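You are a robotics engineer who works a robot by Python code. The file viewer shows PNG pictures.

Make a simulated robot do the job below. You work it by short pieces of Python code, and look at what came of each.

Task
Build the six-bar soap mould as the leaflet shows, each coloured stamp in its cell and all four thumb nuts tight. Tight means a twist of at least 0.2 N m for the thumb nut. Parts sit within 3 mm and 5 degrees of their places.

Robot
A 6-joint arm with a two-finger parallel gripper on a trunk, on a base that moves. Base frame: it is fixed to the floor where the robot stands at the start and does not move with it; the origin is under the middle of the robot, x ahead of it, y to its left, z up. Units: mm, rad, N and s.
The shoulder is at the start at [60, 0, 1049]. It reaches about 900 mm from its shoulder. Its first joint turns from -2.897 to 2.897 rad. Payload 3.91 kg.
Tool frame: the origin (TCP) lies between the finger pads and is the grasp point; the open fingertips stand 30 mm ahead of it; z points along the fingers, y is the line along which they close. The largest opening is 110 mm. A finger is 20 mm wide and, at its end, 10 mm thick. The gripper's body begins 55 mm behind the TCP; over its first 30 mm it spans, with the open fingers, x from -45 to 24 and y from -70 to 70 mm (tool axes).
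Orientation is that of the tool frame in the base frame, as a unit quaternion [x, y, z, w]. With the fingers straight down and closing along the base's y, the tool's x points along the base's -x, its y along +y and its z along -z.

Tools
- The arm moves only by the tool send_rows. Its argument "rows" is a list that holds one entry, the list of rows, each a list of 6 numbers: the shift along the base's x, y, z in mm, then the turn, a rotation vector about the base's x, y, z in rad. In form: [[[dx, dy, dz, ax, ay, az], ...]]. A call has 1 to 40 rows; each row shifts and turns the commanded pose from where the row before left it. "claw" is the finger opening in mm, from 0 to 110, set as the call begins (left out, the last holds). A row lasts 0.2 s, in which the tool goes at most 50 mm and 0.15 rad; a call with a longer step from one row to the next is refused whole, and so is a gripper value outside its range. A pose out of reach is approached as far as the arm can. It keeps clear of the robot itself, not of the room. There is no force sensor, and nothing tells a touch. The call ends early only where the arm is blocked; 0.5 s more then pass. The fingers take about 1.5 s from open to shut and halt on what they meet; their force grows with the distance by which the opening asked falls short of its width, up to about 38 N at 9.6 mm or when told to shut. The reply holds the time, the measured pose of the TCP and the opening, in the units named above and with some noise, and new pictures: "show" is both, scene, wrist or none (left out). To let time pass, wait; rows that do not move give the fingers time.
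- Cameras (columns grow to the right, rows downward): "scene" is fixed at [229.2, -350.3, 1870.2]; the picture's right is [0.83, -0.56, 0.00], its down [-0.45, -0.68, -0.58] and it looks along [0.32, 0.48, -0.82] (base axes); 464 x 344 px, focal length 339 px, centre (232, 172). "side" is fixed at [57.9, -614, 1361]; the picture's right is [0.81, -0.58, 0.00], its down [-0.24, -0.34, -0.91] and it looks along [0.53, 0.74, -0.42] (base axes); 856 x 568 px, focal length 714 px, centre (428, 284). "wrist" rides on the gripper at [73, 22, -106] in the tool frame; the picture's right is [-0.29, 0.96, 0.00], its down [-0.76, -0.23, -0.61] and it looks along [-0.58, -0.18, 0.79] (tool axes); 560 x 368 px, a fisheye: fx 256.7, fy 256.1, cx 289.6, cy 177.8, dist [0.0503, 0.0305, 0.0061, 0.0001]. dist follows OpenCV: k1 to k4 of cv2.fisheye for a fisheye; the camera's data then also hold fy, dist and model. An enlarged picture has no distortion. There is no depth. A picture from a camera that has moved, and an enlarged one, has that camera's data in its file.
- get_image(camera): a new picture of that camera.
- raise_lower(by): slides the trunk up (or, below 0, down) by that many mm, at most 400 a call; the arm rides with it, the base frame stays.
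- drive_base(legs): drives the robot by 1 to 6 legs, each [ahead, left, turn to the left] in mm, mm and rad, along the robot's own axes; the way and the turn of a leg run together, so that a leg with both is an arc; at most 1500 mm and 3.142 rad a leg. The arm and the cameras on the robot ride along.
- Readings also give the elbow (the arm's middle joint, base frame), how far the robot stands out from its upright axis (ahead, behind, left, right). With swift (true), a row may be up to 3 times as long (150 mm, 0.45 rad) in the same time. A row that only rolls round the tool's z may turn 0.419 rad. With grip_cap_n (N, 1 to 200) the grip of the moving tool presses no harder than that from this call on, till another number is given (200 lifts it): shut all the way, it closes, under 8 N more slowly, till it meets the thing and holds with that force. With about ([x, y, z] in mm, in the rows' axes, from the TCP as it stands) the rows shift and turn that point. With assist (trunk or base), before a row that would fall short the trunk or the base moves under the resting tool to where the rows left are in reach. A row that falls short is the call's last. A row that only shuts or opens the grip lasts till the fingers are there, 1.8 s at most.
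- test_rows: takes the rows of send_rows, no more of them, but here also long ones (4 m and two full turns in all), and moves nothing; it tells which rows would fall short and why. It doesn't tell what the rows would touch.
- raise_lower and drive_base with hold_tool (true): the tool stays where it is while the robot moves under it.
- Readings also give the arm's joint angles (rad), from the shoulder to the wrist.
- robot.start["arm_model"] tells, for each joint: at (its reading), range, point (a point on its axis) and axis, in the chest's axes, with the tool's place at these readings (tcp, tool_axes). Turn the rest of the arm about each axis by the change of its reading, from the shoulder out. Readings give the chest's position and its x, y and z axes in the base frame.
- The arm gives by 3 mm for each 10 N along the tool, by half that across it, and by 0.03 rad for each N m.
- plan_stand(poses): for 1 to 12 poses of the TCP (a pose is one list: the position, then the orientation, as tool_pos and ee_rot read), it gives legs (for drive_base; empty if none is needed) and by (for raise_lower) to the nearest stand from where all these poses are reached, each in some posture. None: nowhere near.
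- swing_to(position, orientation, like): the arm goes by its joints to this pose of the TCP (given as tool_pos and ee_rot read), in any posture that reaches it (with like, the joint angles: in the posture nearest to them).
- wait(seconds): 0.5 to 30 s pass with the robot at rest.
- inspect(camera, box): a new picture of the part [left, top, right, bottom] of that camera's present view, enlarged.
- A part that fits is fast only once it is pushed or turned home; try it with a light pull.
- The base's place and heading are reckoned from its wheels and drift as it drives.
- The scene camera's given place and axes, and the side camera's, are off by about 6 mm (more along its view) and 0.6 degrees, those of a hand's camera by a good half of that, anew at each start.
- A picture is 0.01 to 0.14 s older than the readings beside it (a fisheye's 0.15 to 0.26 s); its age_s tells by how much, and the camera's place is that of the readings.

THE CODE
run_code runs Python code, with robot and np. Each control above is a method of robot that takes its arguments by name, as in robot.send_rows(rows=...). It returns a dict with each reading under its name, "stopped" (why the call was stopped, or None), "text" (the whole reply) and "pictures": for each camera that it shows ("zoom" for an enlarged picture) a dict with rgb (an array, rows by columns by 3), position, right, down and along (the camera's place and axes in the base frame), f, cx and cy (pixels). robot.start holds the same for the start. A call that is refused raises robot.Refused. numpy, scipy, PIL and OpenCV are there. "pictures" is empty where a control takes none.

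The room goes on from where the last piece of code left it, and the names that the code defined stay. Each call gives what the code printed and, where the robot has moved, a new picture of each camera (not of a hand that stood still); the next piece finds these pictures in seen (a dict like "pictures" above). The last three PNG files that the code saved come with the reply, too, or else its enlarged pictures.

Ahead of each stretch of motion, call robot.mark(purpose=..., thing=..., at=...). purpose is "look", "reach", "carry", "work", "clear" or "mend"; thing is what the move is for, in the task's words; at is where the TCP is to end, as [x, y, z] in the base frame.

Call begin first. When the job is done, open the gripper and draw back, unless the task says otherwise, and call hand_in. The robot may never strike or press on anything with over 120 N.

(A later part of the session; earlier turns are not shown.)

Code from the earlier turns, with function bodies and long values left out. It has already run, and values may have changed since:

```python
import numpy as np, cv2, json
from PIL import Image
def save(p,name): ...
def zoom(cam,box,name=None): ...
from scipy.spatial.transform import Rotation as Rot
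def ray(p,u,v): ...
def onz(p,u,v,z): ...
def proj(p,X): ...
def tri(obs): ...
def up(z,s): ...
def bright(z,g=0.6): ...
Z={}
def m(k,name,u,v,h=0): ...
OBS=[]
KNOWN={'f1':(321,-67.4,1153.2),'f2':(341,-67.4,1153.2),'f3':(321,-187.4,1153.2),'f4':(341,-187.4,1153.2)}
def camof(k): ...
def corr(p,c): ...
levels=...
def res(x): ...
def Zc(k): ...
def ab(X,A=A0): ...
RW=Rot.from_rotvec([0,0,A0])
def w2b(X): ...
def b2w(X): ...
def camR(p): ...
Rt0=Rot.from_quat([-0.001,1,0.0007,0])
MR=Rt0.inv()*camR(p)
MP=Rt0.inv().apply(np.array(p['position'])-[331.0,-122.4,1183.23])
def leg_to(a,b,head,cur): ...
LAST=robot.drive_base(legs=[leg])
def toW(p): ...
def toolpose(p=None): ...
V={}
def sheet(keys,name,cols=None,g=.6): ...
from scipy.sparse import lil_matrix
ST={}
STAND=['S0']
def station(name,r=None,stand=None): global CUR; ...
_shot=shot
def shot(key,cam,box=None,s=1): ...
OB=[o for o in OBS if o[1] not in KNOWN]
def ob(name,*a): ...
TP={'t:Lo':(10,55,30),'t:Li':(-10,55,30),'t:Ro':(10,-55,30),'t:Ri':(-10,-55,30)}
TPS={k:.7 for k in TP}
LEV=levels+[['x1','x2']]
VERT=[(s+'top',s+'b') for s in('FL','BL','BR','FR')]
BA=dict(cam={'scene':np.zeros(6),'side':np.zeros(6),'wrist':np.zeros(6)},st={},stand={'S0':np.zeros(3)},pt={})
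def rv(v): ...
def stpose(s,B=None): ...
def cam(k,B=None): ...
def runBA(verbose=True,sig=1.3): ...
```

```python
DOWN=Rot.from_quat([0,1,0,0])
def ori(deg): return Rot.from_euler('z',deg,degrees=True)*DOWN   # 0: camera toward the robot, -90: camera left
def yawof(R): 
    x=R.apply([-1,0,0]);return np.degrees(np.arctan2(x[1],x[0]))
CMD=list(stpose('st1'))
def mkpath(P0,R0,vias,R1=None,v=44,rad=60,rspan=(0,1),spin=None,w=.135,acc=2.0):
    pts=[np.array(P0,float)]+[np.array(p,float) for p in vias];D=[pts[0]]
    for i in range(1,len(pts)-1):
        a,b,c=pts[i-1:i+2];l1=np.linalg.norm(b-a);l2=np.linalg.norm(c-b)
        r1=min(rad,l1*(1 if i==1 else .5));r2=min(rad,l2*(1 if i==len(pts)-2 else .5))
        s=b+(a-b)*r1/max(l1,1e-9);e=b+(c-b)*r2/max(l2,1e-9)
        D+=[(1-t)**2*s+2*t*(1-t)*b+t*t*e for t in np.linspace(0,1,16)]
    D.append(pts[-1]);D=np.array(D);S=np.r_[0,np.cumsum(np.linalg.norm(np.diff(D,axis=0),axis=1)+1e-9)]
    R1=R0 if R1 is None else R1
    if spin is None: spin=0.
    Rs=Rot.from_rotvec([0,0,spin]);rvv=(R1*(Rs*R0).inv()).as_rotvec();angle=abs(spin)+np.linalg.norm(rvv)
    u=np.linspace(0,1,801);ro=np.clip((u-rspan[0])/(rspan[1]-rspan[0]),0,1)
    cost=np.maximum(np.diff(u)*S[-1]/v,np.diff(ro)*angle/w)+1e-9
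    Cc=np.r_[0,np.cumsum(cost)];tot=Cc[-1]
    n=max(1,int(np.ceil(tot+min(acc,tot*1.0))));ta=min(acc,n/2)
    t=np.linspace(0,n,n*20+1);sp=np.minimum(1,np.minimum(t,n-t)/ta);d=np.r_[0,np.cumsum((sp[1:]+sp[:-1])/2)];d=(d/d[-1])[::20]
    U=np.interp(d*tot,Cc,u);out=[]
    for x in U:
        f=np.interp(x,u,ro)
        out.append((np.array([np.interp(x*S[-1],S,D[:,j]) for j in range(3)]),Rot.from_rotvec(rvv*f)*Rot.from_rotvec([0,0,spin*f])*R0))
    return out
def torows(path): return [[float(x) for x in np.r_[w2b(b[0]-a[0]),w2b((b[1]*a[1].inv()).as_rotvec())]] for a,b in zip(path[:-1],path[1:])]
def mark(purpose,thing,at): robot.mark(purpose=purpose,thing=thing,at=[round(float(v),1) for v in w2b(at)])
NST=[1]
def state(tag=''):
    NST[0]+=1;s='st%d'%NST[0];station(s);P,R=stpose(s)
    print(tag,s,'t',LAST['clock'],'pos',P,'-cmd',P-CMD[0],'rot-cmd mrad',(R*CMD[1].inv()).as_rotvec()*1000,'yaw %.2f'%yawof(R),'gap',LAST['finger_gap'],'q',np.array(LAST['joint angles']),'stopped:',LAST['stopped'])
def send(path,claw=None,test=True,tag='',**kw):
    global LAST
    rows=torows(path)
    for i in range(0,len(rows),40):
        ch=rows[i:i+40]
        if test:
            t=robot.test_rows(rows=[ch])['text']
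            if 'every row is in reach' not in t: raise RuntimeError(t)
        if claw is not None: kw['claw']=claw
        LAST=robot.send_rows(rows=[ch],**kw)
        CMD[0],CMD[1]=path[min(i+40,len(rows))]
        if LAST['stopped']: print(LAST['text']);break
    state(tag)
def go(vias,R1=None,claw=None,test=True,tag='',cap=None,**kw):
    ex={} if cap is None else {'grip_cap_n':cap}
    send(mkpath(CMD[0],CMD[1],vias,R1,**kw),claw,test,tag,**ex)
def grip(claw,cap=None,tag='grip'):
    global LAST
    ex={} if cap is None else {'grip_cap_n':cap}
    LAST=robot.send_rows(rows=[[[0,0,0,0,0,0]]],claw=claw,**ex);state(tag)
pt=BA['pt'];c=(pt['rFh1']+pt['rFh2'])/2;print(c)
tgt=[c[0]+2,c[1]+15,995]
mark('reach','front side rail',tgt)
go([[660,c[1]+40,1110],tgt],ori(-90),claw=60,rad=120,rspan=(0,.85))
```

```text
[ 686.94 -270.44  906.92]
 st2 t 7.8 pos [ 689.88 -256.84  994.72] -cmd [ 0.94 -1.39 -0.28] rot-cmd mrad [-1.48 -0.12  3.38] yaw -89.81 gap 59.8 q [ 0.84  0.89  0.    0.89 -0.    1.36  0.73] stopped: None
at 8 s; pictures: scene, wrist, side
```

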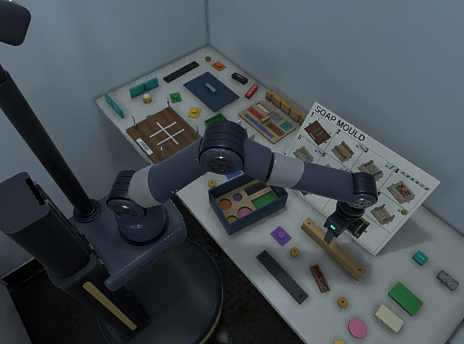

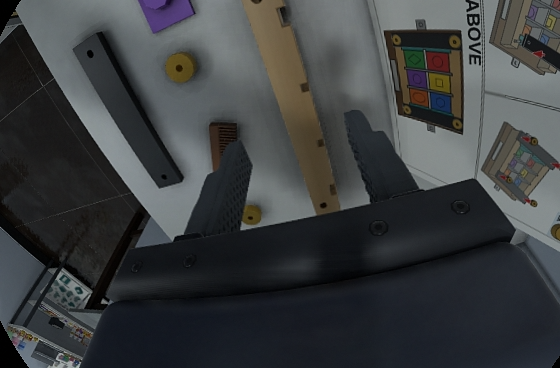

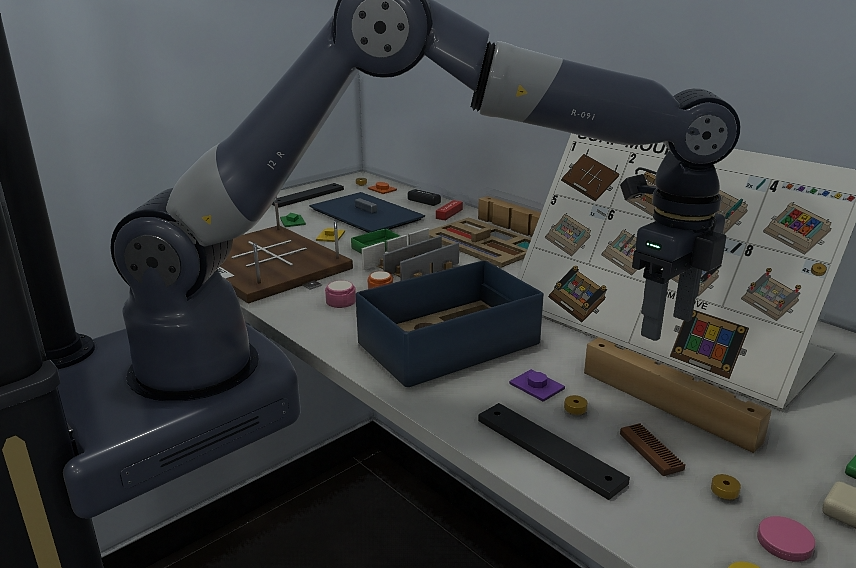

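```python
SZ={'wrist':(560,368),'side':(856,568),'scene':(464,344)}
def full(camn):
    z=toW(robot.get_image(camera=camn)['pictures'][camn]);z['cam']=camn;z['st']=CUR;return z
def look(key,camn,X,pad=8,s=None):
    uv=proj(cam(full(camn)),np.array(X,float));W_,H_=SZ[camn]
    l,t=uv.min(0)-pad;r_,b=uv.max(0)+pad
    box=[max(0,min(l,W_-20)),max(0,min(t,H_-20)),min(W_,max(r_,20)),min(H_,max(b,20))]
    return shot(key,camn,box,s or (2 if camn=='scene' else 1))
def cube(c,r): 
    r=np.ones(3)*r;return np.array(c)+np.array([[i,j,k] for i in(-1,1) for j in(-1,1) for k in(-1,1)])*r
shot('w2a','wrist',[235,0,320,75]);shot('w2b','wrist',[265,65,345,155]);shot('w2c','wrist',[285,135,365,220]);shot('w2d','wrist',[75,0,210,100]);shot('w2e','wrist',[150,160,270,240])
shot('w2f','wrist',[220,100,375,170])
sheet(['w2a','w2b'],'a.png');sheet(['w2c','w2d'],'b.png');sheet(['w2e','w2f'],'c.png')
```

```text
at 8 s; pictures: a.png, b.png, c.png
```

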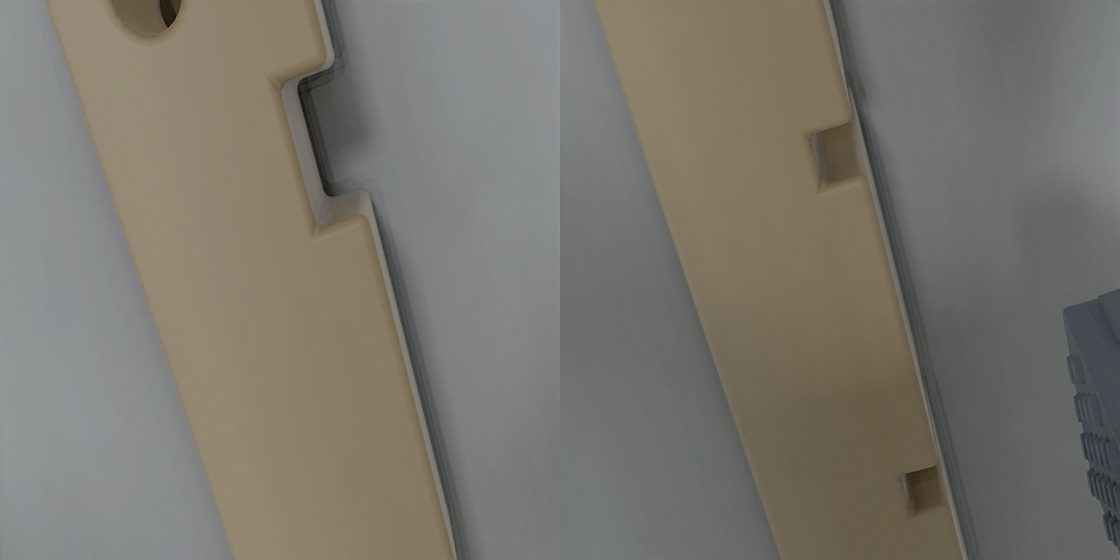

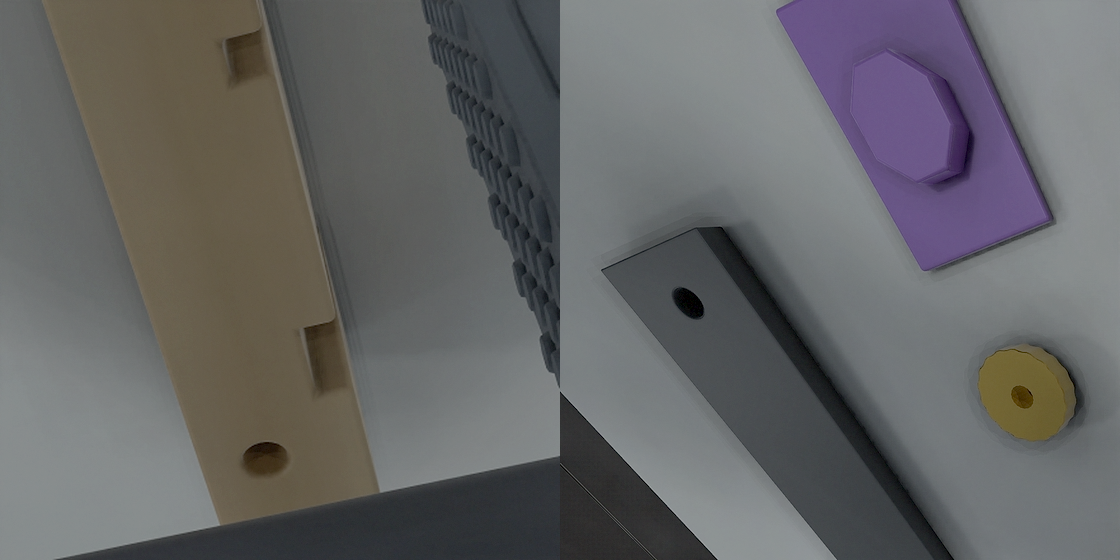

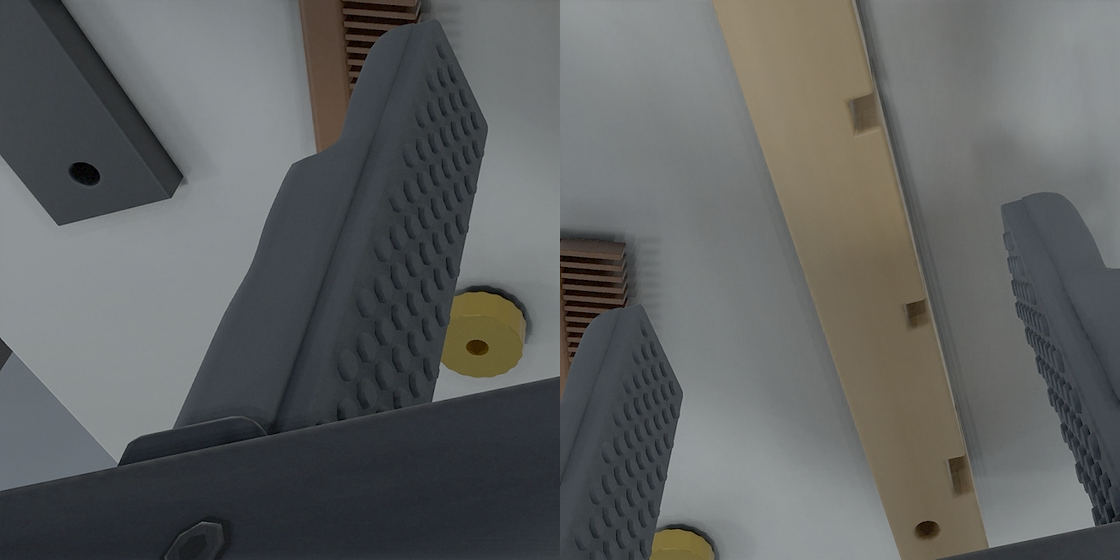

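```python
ob('rFh2',('w2c',265,459),('w2f',367,529));ob('bar2h1',('w2d',128,303));ob('nutR1',('w2d',462,397));ob('bar2h2',('w2e',85,173));ob('nutR2',('w2e',477,347));ob('bar2t',('w2e',169,198));ob('bar2t2',('w2d',136,228));ob('pur3',('w2d',489,221))
TP.update({'t:Lo60':(10,30.3,30),'t:Ro60':(10,-30.3,30),'t:Ri60':(-10,-30.3,30)});TPS.update({k:.5 for k in TP})
for k in('t:Lo','t:Li'):TP[k]=(TP[k][0],55.35,30)
for k in('t:Ro','t:Ri'):TP[k]=(TP[k][0],-55.35,30)
ob('t:Lo60',('w2f',441,205));ob('t:Ro60',('w2f',81,303),('w2e',438,18));ob('t:Ri60',('w2f',123,394),('w2e',488,128))
runBA()
def ortho(keys,c,half,z,res=5,grid=10,g=.6,marks=()):
    # picture: up = +a, left = +b
    na,nb=int(2*half[0]*res),int(2*half[1]*res)
    A=c[0]+half[0]-(np.arange(na)+.5)/res;Bb=c[1]+half[1]-(np.arange(nb)+.5)/res
    X=np.stack([*np.meshgrid(A,Bb,indexing='ij'),np.full((na,nb),z)],-1).reshape(-1,3)
    out=np.zeros((na,nb,3),np.uint8)
    for k in keys[::-1]:
        q=cam(k);uv=proj(q,X).reshape(na,nb,2).astype(np.float32);h,w=q['rgb'].shape[:2]
        ok=(uv[...,0]>=0)&(uv[...,0]<=w-1)&(uv[...,1]>=0)&(uv[...,1]<=h-1)
        im=cv2.remap(bright(q,g)['rgb'],uv[...,0],uv[...,1],cv2.INTER_CUBIC);out[ok]=im[ok]
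    f=lambda a,b:(int(round((c[1]+half[1]-b)*res-.5)),int(round((c[0]+half[0]-a)*res-.5)))
    if grid:
        for a in np.arange(np.ceil((c[0]-half[0])/grid)*grid,c[0]+half[0],grid):
            cv2.putText(out,'%d'%a,(0,f(a,0)[1]+4),0,.35,(255,255,0),1)
            for b in np.arange(np.ceil((c[1]-half[1])/grid)*grid,c[1]+half[1],grid): cv2.drawMarker(out,f(a,b),(255,255,0),0,5,1)
        for b in np.arange(np.ceil((c[1]-half[1])/grid)*grid,c[1]+half[1],grid): cv2.putText(out,'%d'%b,(f(0,b)[0]-12,10),0,.35,(255,255,0),1)
    for m_ in marks: cv2.drawMarker(out,f(*m_[:2]),(255,0,0),1,9,1)
    return out
pt=BA['pt'];print({k:pt[k] for k in('rFh1','rFh2','rFt1','rFt2','rFt3','rFt4','rFb1','FLtop','FRtop','BLtop','BRtop','FLb','x1','x2')})
zt=pt['rFh2'][2]
sheet([ortho(['w2a','w2b','w2c'],[690,-270],[25,120],zt),ortho(['d1'],[690,-270],[25,120],zt),ortho(['s5'],[690,-270],[25,120],zt)],'a.png',cols=1)
```

```text
rms 0.5233281838452667
cam scene [-5.14 -1.08 -0.3  -9.31 -7.52  1.4 ]
cam side [-0.53  0.47  1.25  1.57  3.5   1.74]
cam wrist [-1.45 -3.07  3.46  3.15  1.03 -4.76]
st st0 [ 0.08  0.04 -0.19 -0.8  -1.44  0.13]
st st1 [ 0.26 -0.08  0.13 -0.24  1.15 -0.59]
st st2 [-0.27  0.05  0.04  0.53  0.01  1.13]
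stand S0 [0. 0. 0.]
stand S1 [-0.6  -1.52 -1.04]
  out ('s2', 'tcorner', 270, 5) [-3.05  0.34]
  out ('s9', 't:Lo', 131, 355) [-2.02  2.34]
  out ('s9', 't:Li', 178, 329) [ 1.53 -3.3 ]
  out ('w1a', 'BLb', 367, 442) [-3.77  0.18]
{'rFh1': array([ 688.43, -172.1 ,  905.65]), 'rFh2': array([ 689.03, -368.21,  905.71]), 'rFt1': array([ 678.5 , -157.3 ,  905.55]), 'rFt2': array([ 702.85, -157.14,  905.75]), 'rFt3': array([ 704.85, -383.53,  905.61]), 'rFt4': array([ 680.41, -382.88,  905.36]), 'rFb1': array([ 678.66, -156.95,  861.3 ]), 'FLtop': array([491.76, 547.07, 947.76]), 'FRtop': array([491.4 , 351.89, 947.85]), 'BLtop': array([647.14, 546.12, 947.73]), 'BRtop': array([646.75, 351.28, 947.81]), 'FLb': array([491.65, 547.13, 879.11]), 'x1': array([569.67, 474.01, 880.58]), 'x2': array([569.38, 424.15, 880.51])}
at 8 s; pictures: a.png
```

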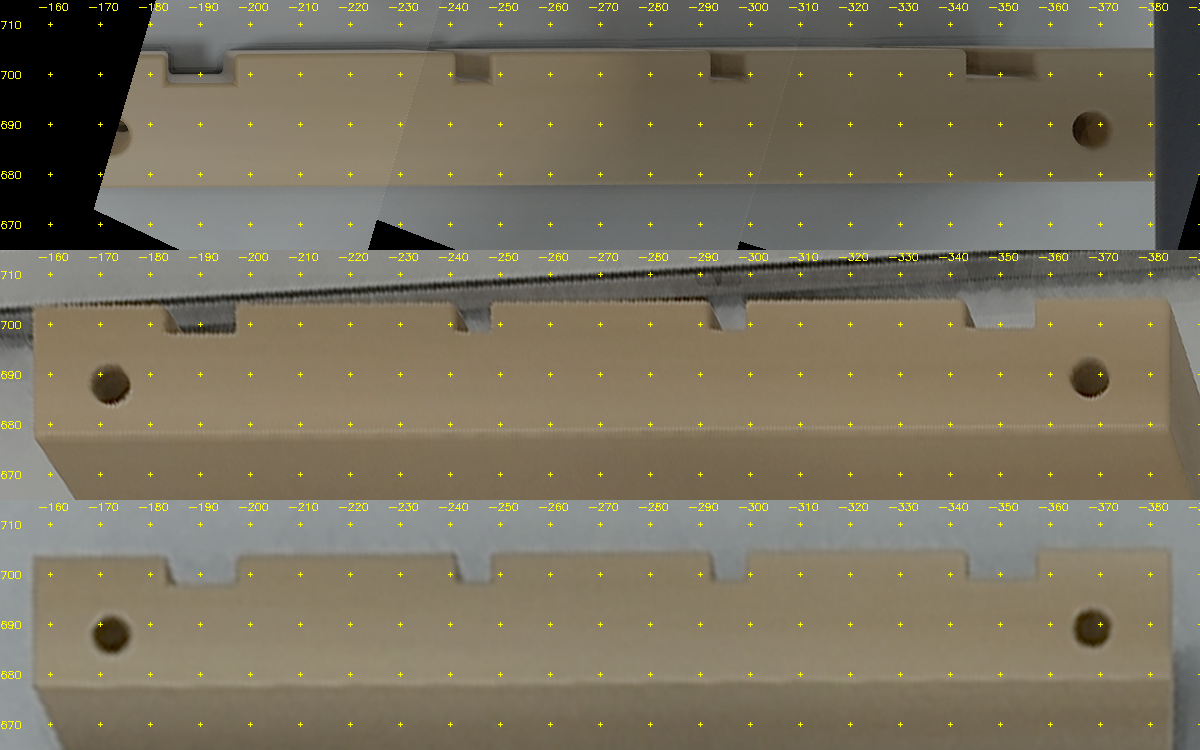

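```python
def sync(): CMD[0],CMD[1]=stpose(CUR)
sync();print(CMD[0],yawof(CMD[1]))
tgt=[691.4,-270.1,911]
mark('reach','front side rail',tgt)
go([[691.4,-270.1,950],tgt],ori(-89.8),claw=44,v=30,rad=30)
grip(0)
```

```text
[ 689.89 -255.49  994.76] -89.75134397317552
 st3 t 9.3 pos [ 692.08 -268.74  909.89] -cmd [ 0.68  1.36 -1.11] rot-cmd mrad [ 0.29  3.62 -4.47] yaw -90.06 gap 43.4 q [ 0.85  1.03  0.    0.91 -0.    1.21  0.72] stopped: None
grip st4 t 10.0 pos [ 691.64 -269.83  910.28] -cmd [ 0.24  0.27 -0.72] rot-cmd mrad [ 0.85  2.93 -4.79] yaw -90.07 gap 26.3 q [ 0.85  1.03  0.    0.9  -0.    1.21  0.72] stopped: None
at 10 s; pictures: scene, wrist, side
```

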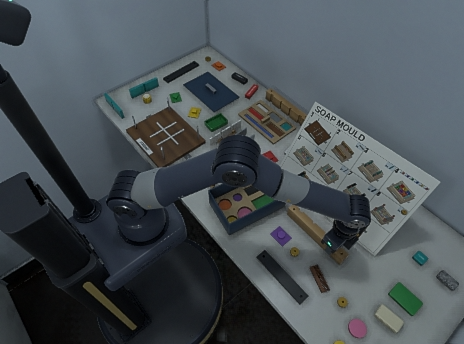

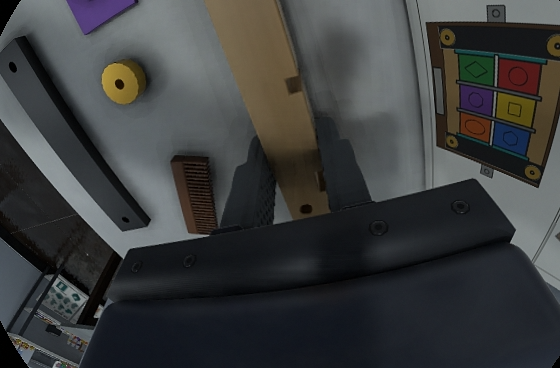

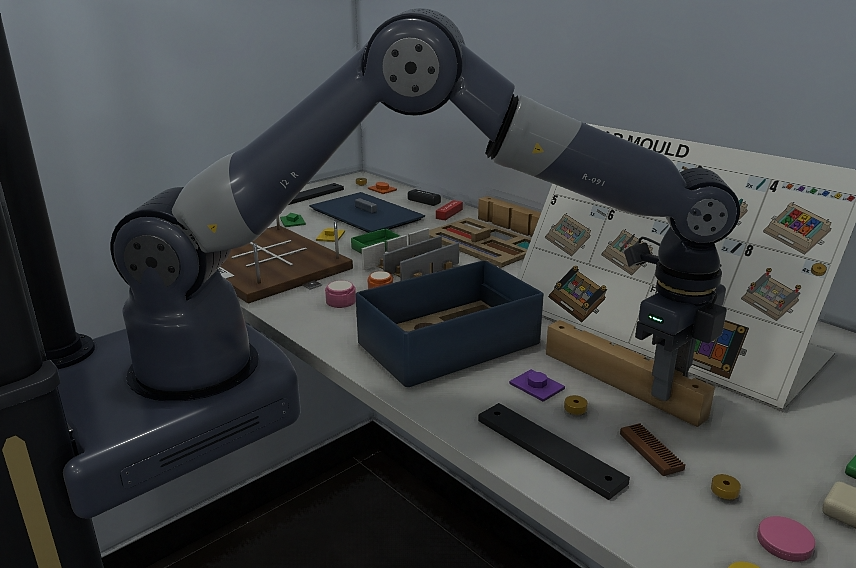

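```python
shot('d7','side',[530,300,740,440]);shot('s10','scene',[270,190,380,280],2);shot('w3a','wrist',[225,60,375,215])
sheet(['d7'],'a.png');sheet(['s10'],'b.png')
sheet([ortho(['w3a'],[690,-220],[30,125],zt,res=4),ortho(['d7'],[690,-220],[30,125],zt,res=4),ortho(['s10'],[690,-220],[30,125],zt,res=4)],'c.png',cols=1)
```

```text
at 10 s; pictures: a.png, b.png, c.png
```

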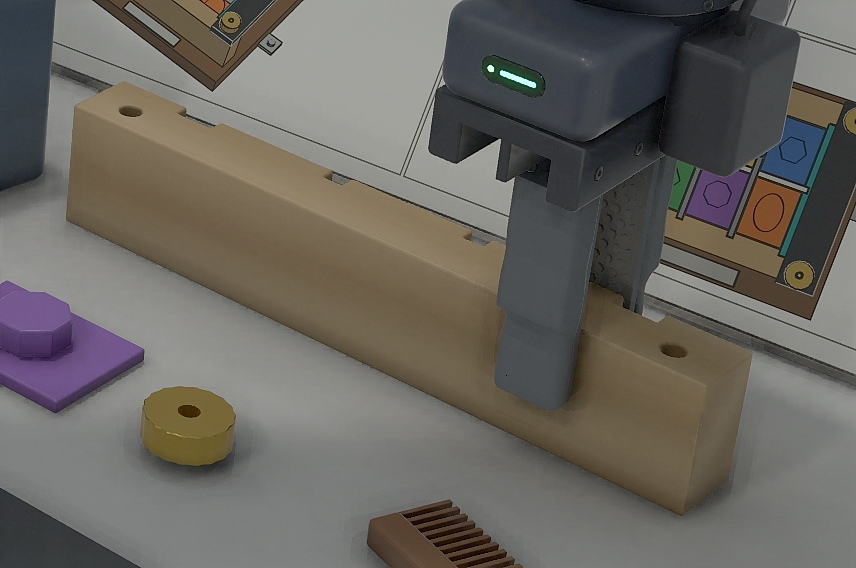

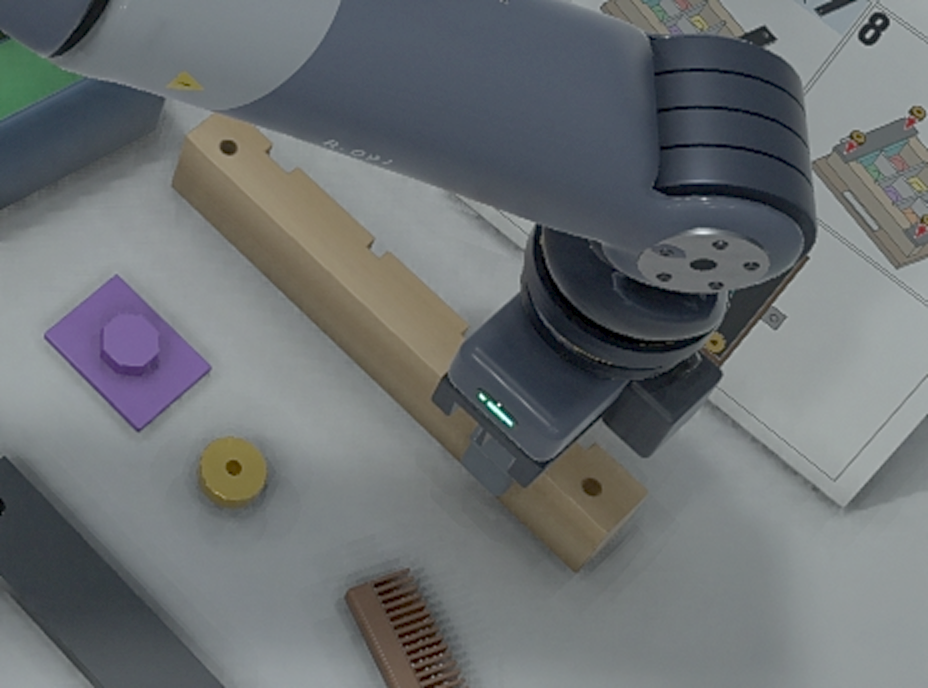

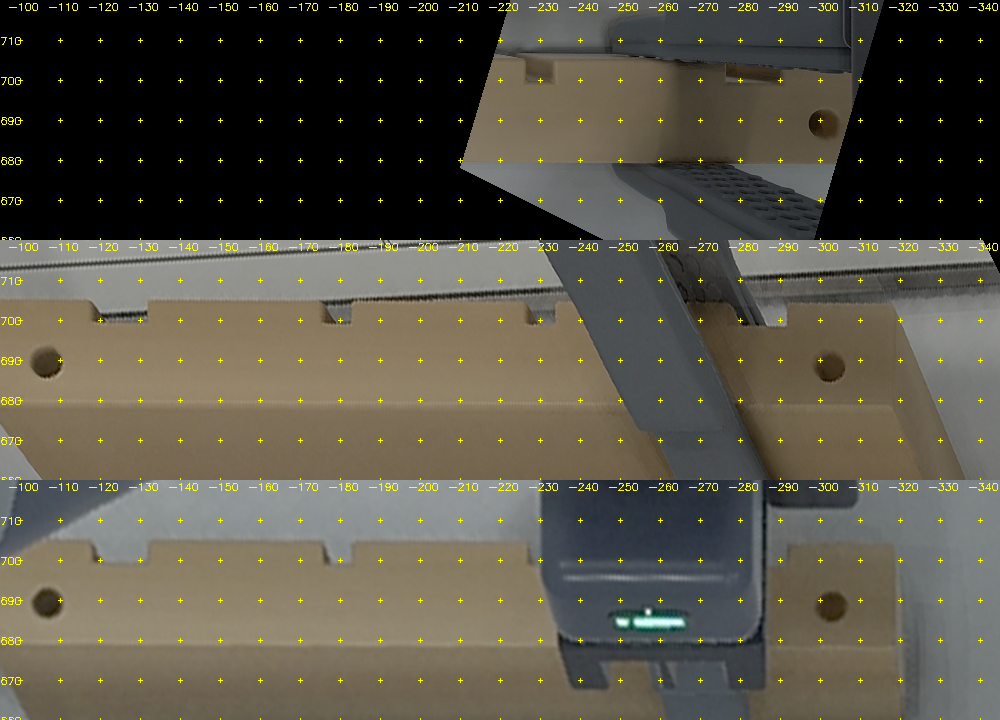

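```python
tgt=CMD[0]+[0.2,65.4,0]
mark('mend','front side rail',tgt)
path=[tuple(CMD)]*2+mkpath(CMD[0],CMD[1],[tgt],CMD[1],v=30)
send(path,claw=42)
shot('w4a','wrist',[200,0,370,130]);shot('w4b','wrist',[225,70,375,215]);shot('d8','side',[530,300,740,440])
sheet([ortho(['w4a','w4b'],[690,-205],[30,125],zt,res=4),ortho(['d8'],[690,-205],[30,125],zt,res=4)],'c.png',cols=1)
```

```text
st5 t 12.3 pos [ 692.3  -204.52  910.65] -cmd [ 0.7   0.18 -0.35] rot-cmd mrad [ 0.24  3.77 -4.85] yaw -90.08 gap 42.3 q [ 0.77  0.91  0.    1.14 -0.    1.09  0.8 ] stopped: None
at 12 s; pictures: scene, wrist, side, c.png
```

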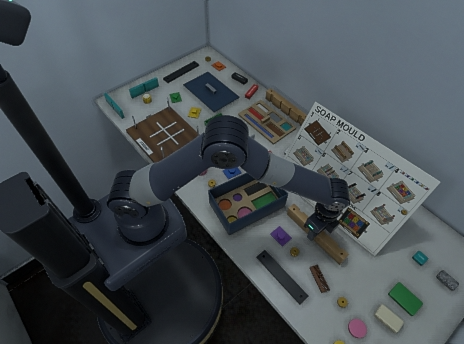

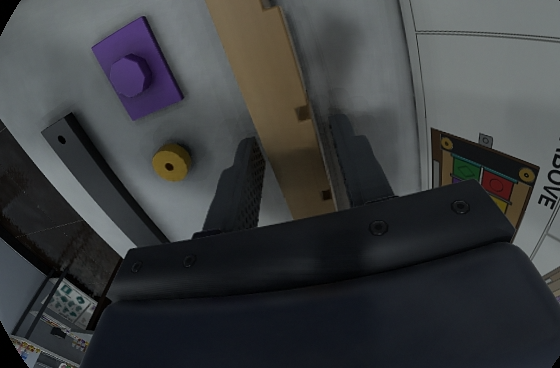

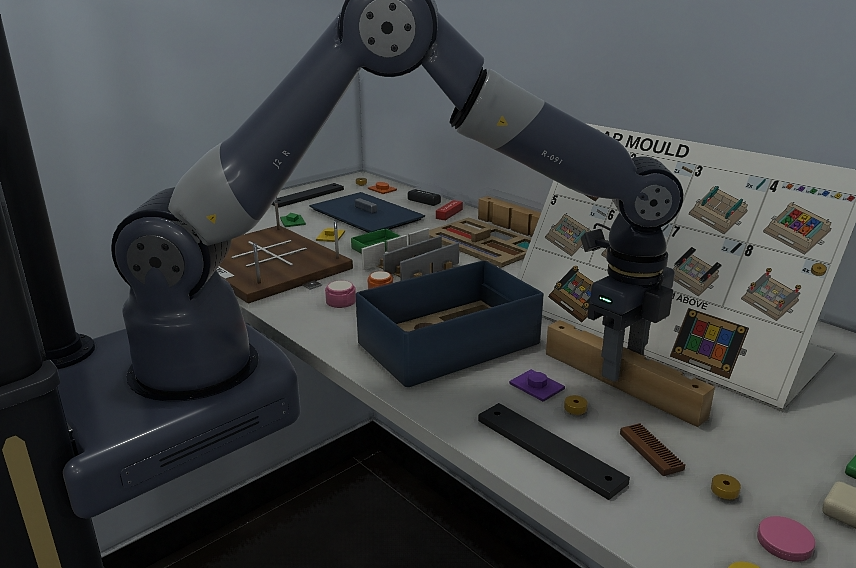

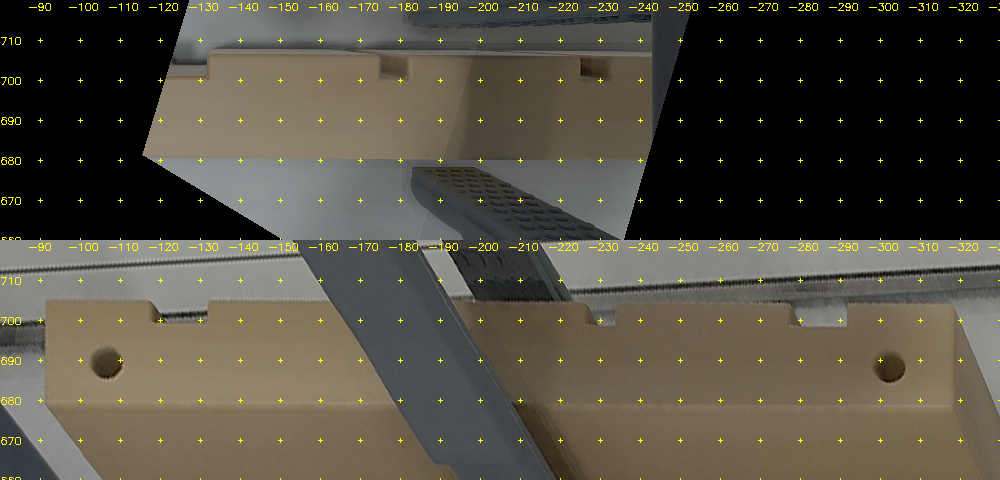

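```python
grip(0)
tgt=[555,385,1020]
mark('carry','front side rail',tgt)
go([CMD[0]+[0,0,120],[625,150,1035],tgt],CMD[1],rad=70)
```

```text
grip st6 t 13.1 pos [ 692.38 -204.22  910.02] -cmd [ 0.78  0.48 -0.98] rot-cmd mrad [ 1.11  3.84 -4.4 ] yaw -90.05 gap 26.2 q [ 0.77  0.91  0.    1.14 -0.    1.1   0.8 ] stopped: None
 st7 t 17.7 pos [ 556.31  386.26 1021.46] -cmd [1.31 1.26 1.46] rot-cmd mrad [-0.51  4.76 -4.28] yaw -90.05 gap 26.1 q [-0.66  0.21  0.    1.84  0.01  1.09  2.23] stopped: None
at 18 s; pictures: scene, wrist, side
```

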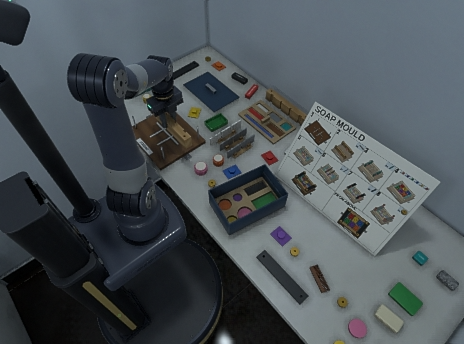

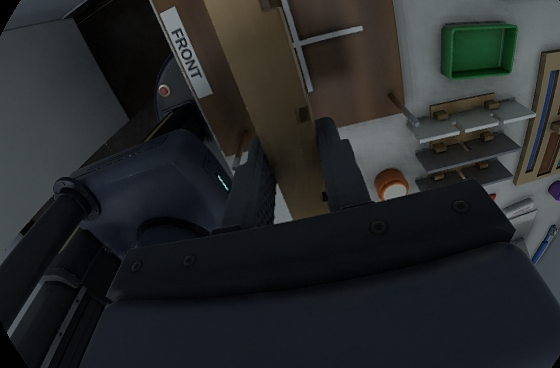

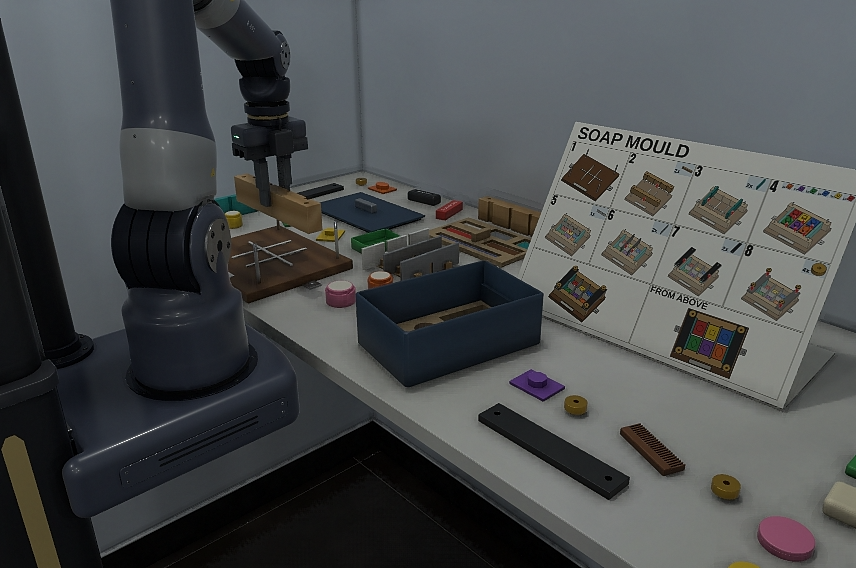

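```python
shot('w5a','wrist',[270,10,370,100]);shot('w5b','wrist',[365,75,435,145]);shot('w5c','wrist',[205,115,270,185]);shot('w5d','wrist',[150,0,250,100])
shot('d9','side',[222,165,365,300]);shot('s11','scene',[135,95,213,170],2)
sheet(['w5a','w5b','w5c','w5d'],'a.png',cols=2,g=.5);sheet(['d9'],'b.png');sheet(['s11'],'c.png')
```

```text
at 18 s; pictures: a.png, b.png, c.png
```

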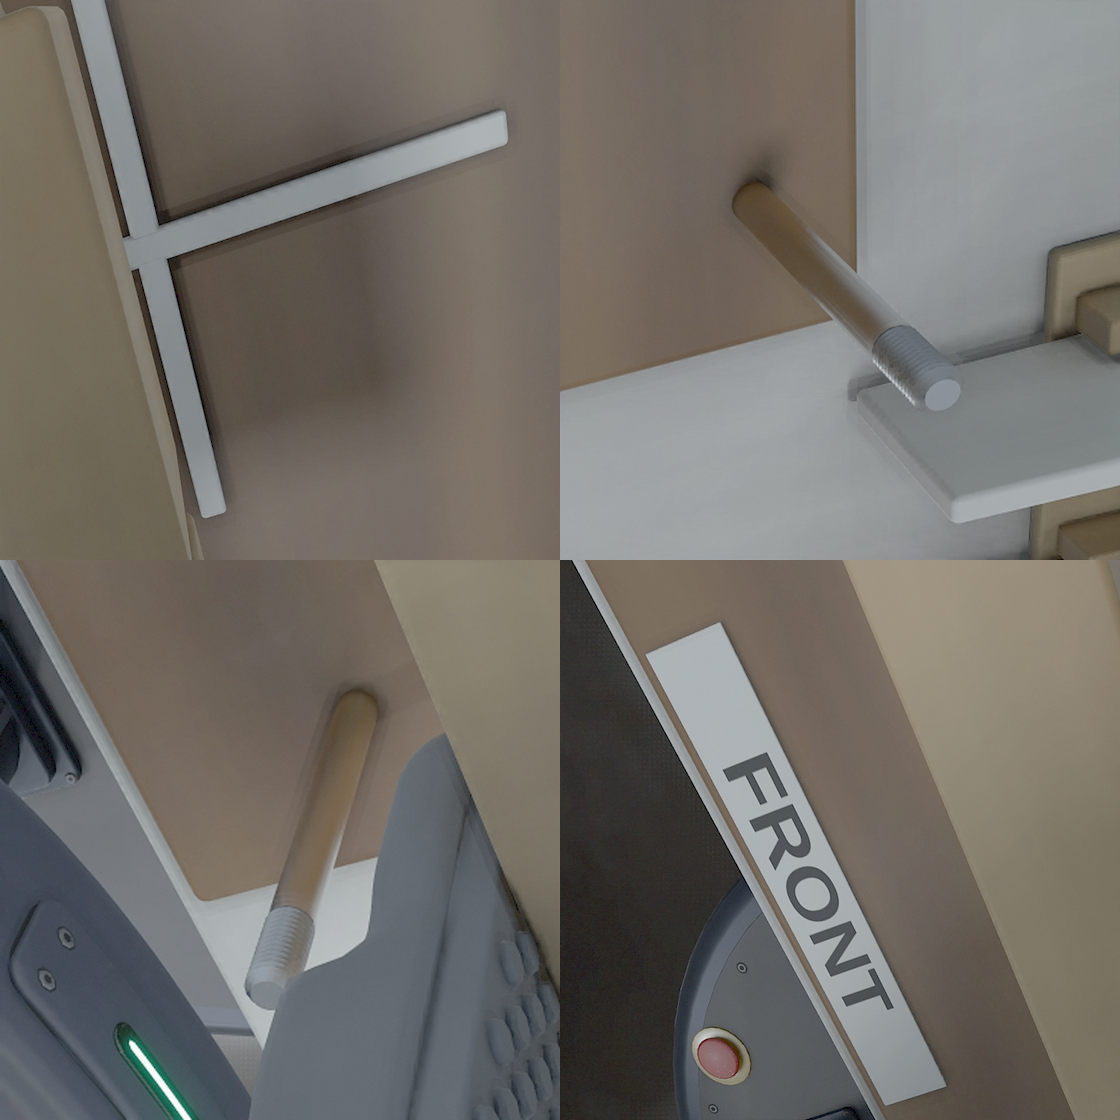

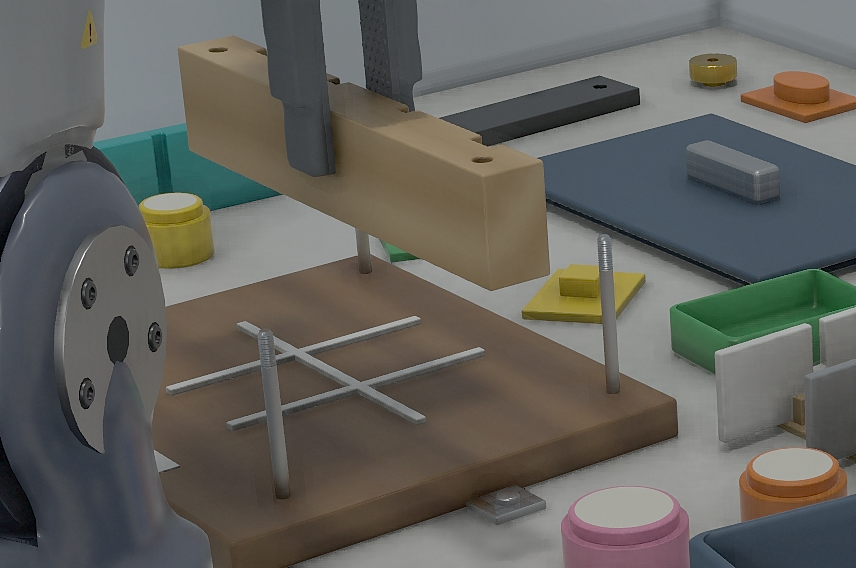

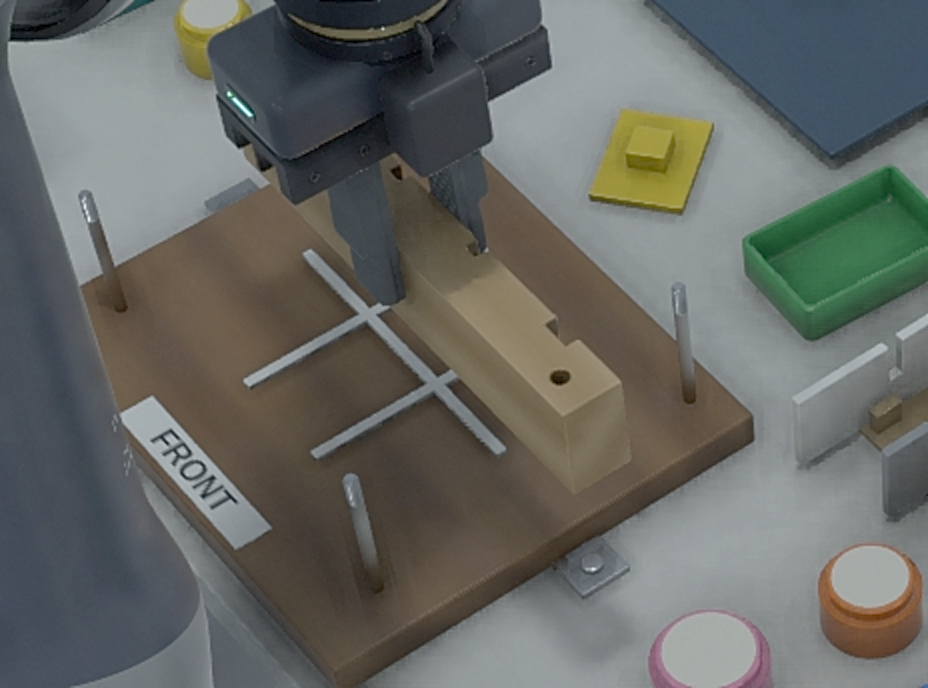

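```python
OB=[o for o in OB if o[1] not in('r1b','r1f','r2b','r2f','ribL','ribR') and not(o[0]=='w1a' and o[1]=='BLb')]
ob('x2',('w5a',147,248),('d9',357,385),('s11',436,383));ob('x1',('d9',299,352),('s11',371,315))
ob('BRtop',('w5b',382,395),('d9',604,235),('s11',679,285));ob('FRtop',('w5c',267,434),('d9',265,329),('s11',350,477));ob('FLtop',('s11',85,193))
ob('BRb',('w5b',193,200));ob('FRb',('w5c',356,148))
ob('lBL',('w5d',161,62),('zA',169,341),('zB',241,372),('w1a',415,197),('s11',153,397));ob('lFL',('w5d',86,95),('zA',128,353),('zB',207,390),('w1a',429,160))
ob('lBR',('w5d',386,526),('zA',285,412),('zB',352,494),('w1a',272,253),('s11',271,527));ob('lFR',('w5d',326,544),('zA',244,425),('zB',320,513),('w1a',279,219),('s11',238,547))
LEV.append(['lBL','lFL','lBR','lFR'])
ob('t:h2',('d9',481,160),('s11',560,377));ob('t:c4',('d9',485,177),('s11',565,417));ob('t:c3',('d9',543,163),('s11',621,381));ob('t:b4r',('d9',492,290),('s11',575,493));ob('t:b3r',('d9',549,275),('s11',629,462))
runBA();pt=BA['pt']
for k in('FLtop','FRtop','BLtop','BRtop','FLb','FRb','BRb','x1','x2','lBL','lFL','lBR','lFR','cFL','cFR','cBR','t:h2','t:c4','t:c3','t:b4r','t:b3r','rFh1','rFh2','bar2h1','bar2h2','rFb1'):print(k,pt[k])
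P,R=stpose(CUR);print(P,yawof(R),R.apply([0,0,1]))
sheet([ortho(['w5a','w5b','w5c','w5d','w1g'],[570,449],[110,120],pt['x2'][2],res=4)],'a.png')
```

```text
rms 0.5143724165225243
cam scene [-5.29 -0.58 -1.39 -9.49 -7.87  0.7 ]
cam side [-0.56  1.25  0.84  1.38  3.29  0.97]
cam wrist [-1.52 -3.08  3.44  2.9   1.33 -3.94]
st st0 [ 0.09  0.02 -0.4  -0.88 -1.67  0.24]
st st1 [ 0.53 -0.23 -0.12 -0.47  0.67 -0.58]
st st2 [-0.3  -0.03 -0.04  0.42 -0.03  1.18]
st st7 [-0.22  0.22  0.61  0.8  -0.18 -0.48]
stand S0 [0. 0. 0.]
stand S1 [-0.84 -1.67 -0.99]
  out ('s2', 'tcorner', 270, 5) [-3.04  0.35]
  out ('s9', 't:Li', 178, 329) [ 1.55 -3.58]
FLtop [492.16 546.02 947.6 ]
FRtop [491.74 351.18 947.69]
BLtop [647.43 544.95 947.69]
BRtop [647.13 350.78 947.58]
FLb [492.04 546.09 879.18]
FRb [491.57 351.16 879.28]
BRb [647.24 350.73 879.02]
x1 [569.95 472.7  881.16]
x2 [569.37 423.   881.1 ]
lBL [475.9  494.28 879.24]
lFL [459.04 494.26 879.2 ]
lBR [475.55 402.9  879.59]
lFR [459.25 403.02 879.45]
cFL [456.33 566.54 878.93]
cFR [456.37 326.52 878.82]
cBR [661.   324.86 878.99]
t:h2 [-98.66  -3.29   5.74]
t:c4 [-115.09  -12.71    6.1 ]
t:c3 [-113.47   13.32    6.95]
t:b4r [-114.41  -12.85   49.56]
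t:b3r [-115.25   11.48   49.53]
rFh1 [ 688.25 -172.33  905.68]
rFh2 [ 688.71 -368.27  905.76]
bar2h1 [ 516.2  -150.81  871.29]
bar2h2 [ 515.86 -306.48  871.28]
rFb1 [ 678.55 -157.17  861.32]
[ 555.84  386.33 1022.07] -90.07009150874853 [-0.  0. -1.]
at 18 s; pictures: a.png
```

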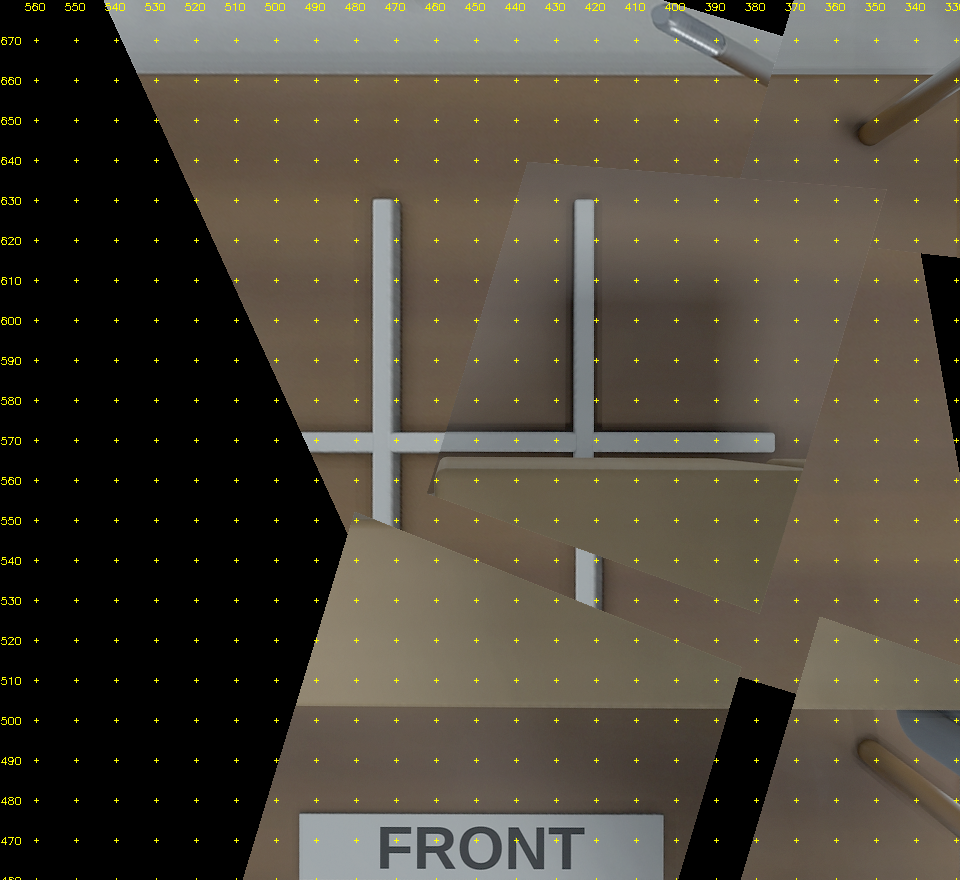

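```python
sync()
tgt=[495.05,449.6,1003]
mark('carry','front side rail',tgt)
go([[495.05,449.6,1020],tgt],ori(-90.17),v=30,rad=25)
shot('w6a','wrist',[280,20,400,120]);shot('w6b','wrist',[290,90,420,190]);shot('w6c','wrist',[170,20,290,140])
shot('d10','side',[200,165,343,300]);shot('s12','scene',[135,105,213,180],2)
sheet(['w6a','w6b','w6c'],'a.png',cols=2,g=.5);sheet(['d10'],'b.png');sheet(['s12'],'c.png')
```

```text
st8 t 19.3 pos [ 496.    449.   1001.66] -cmd [ 0.95 -0.6  -1.34] rot-cmd mrad [-3.79  0.98  2.43] yaw -90.03 gap 26.1 q [-0.93  0.26  0.    1.87  0.    1.02  2.5 ] stopped: None
at 19 s; pictures: scene, wrist, side, a.png, b.png, c.png
```

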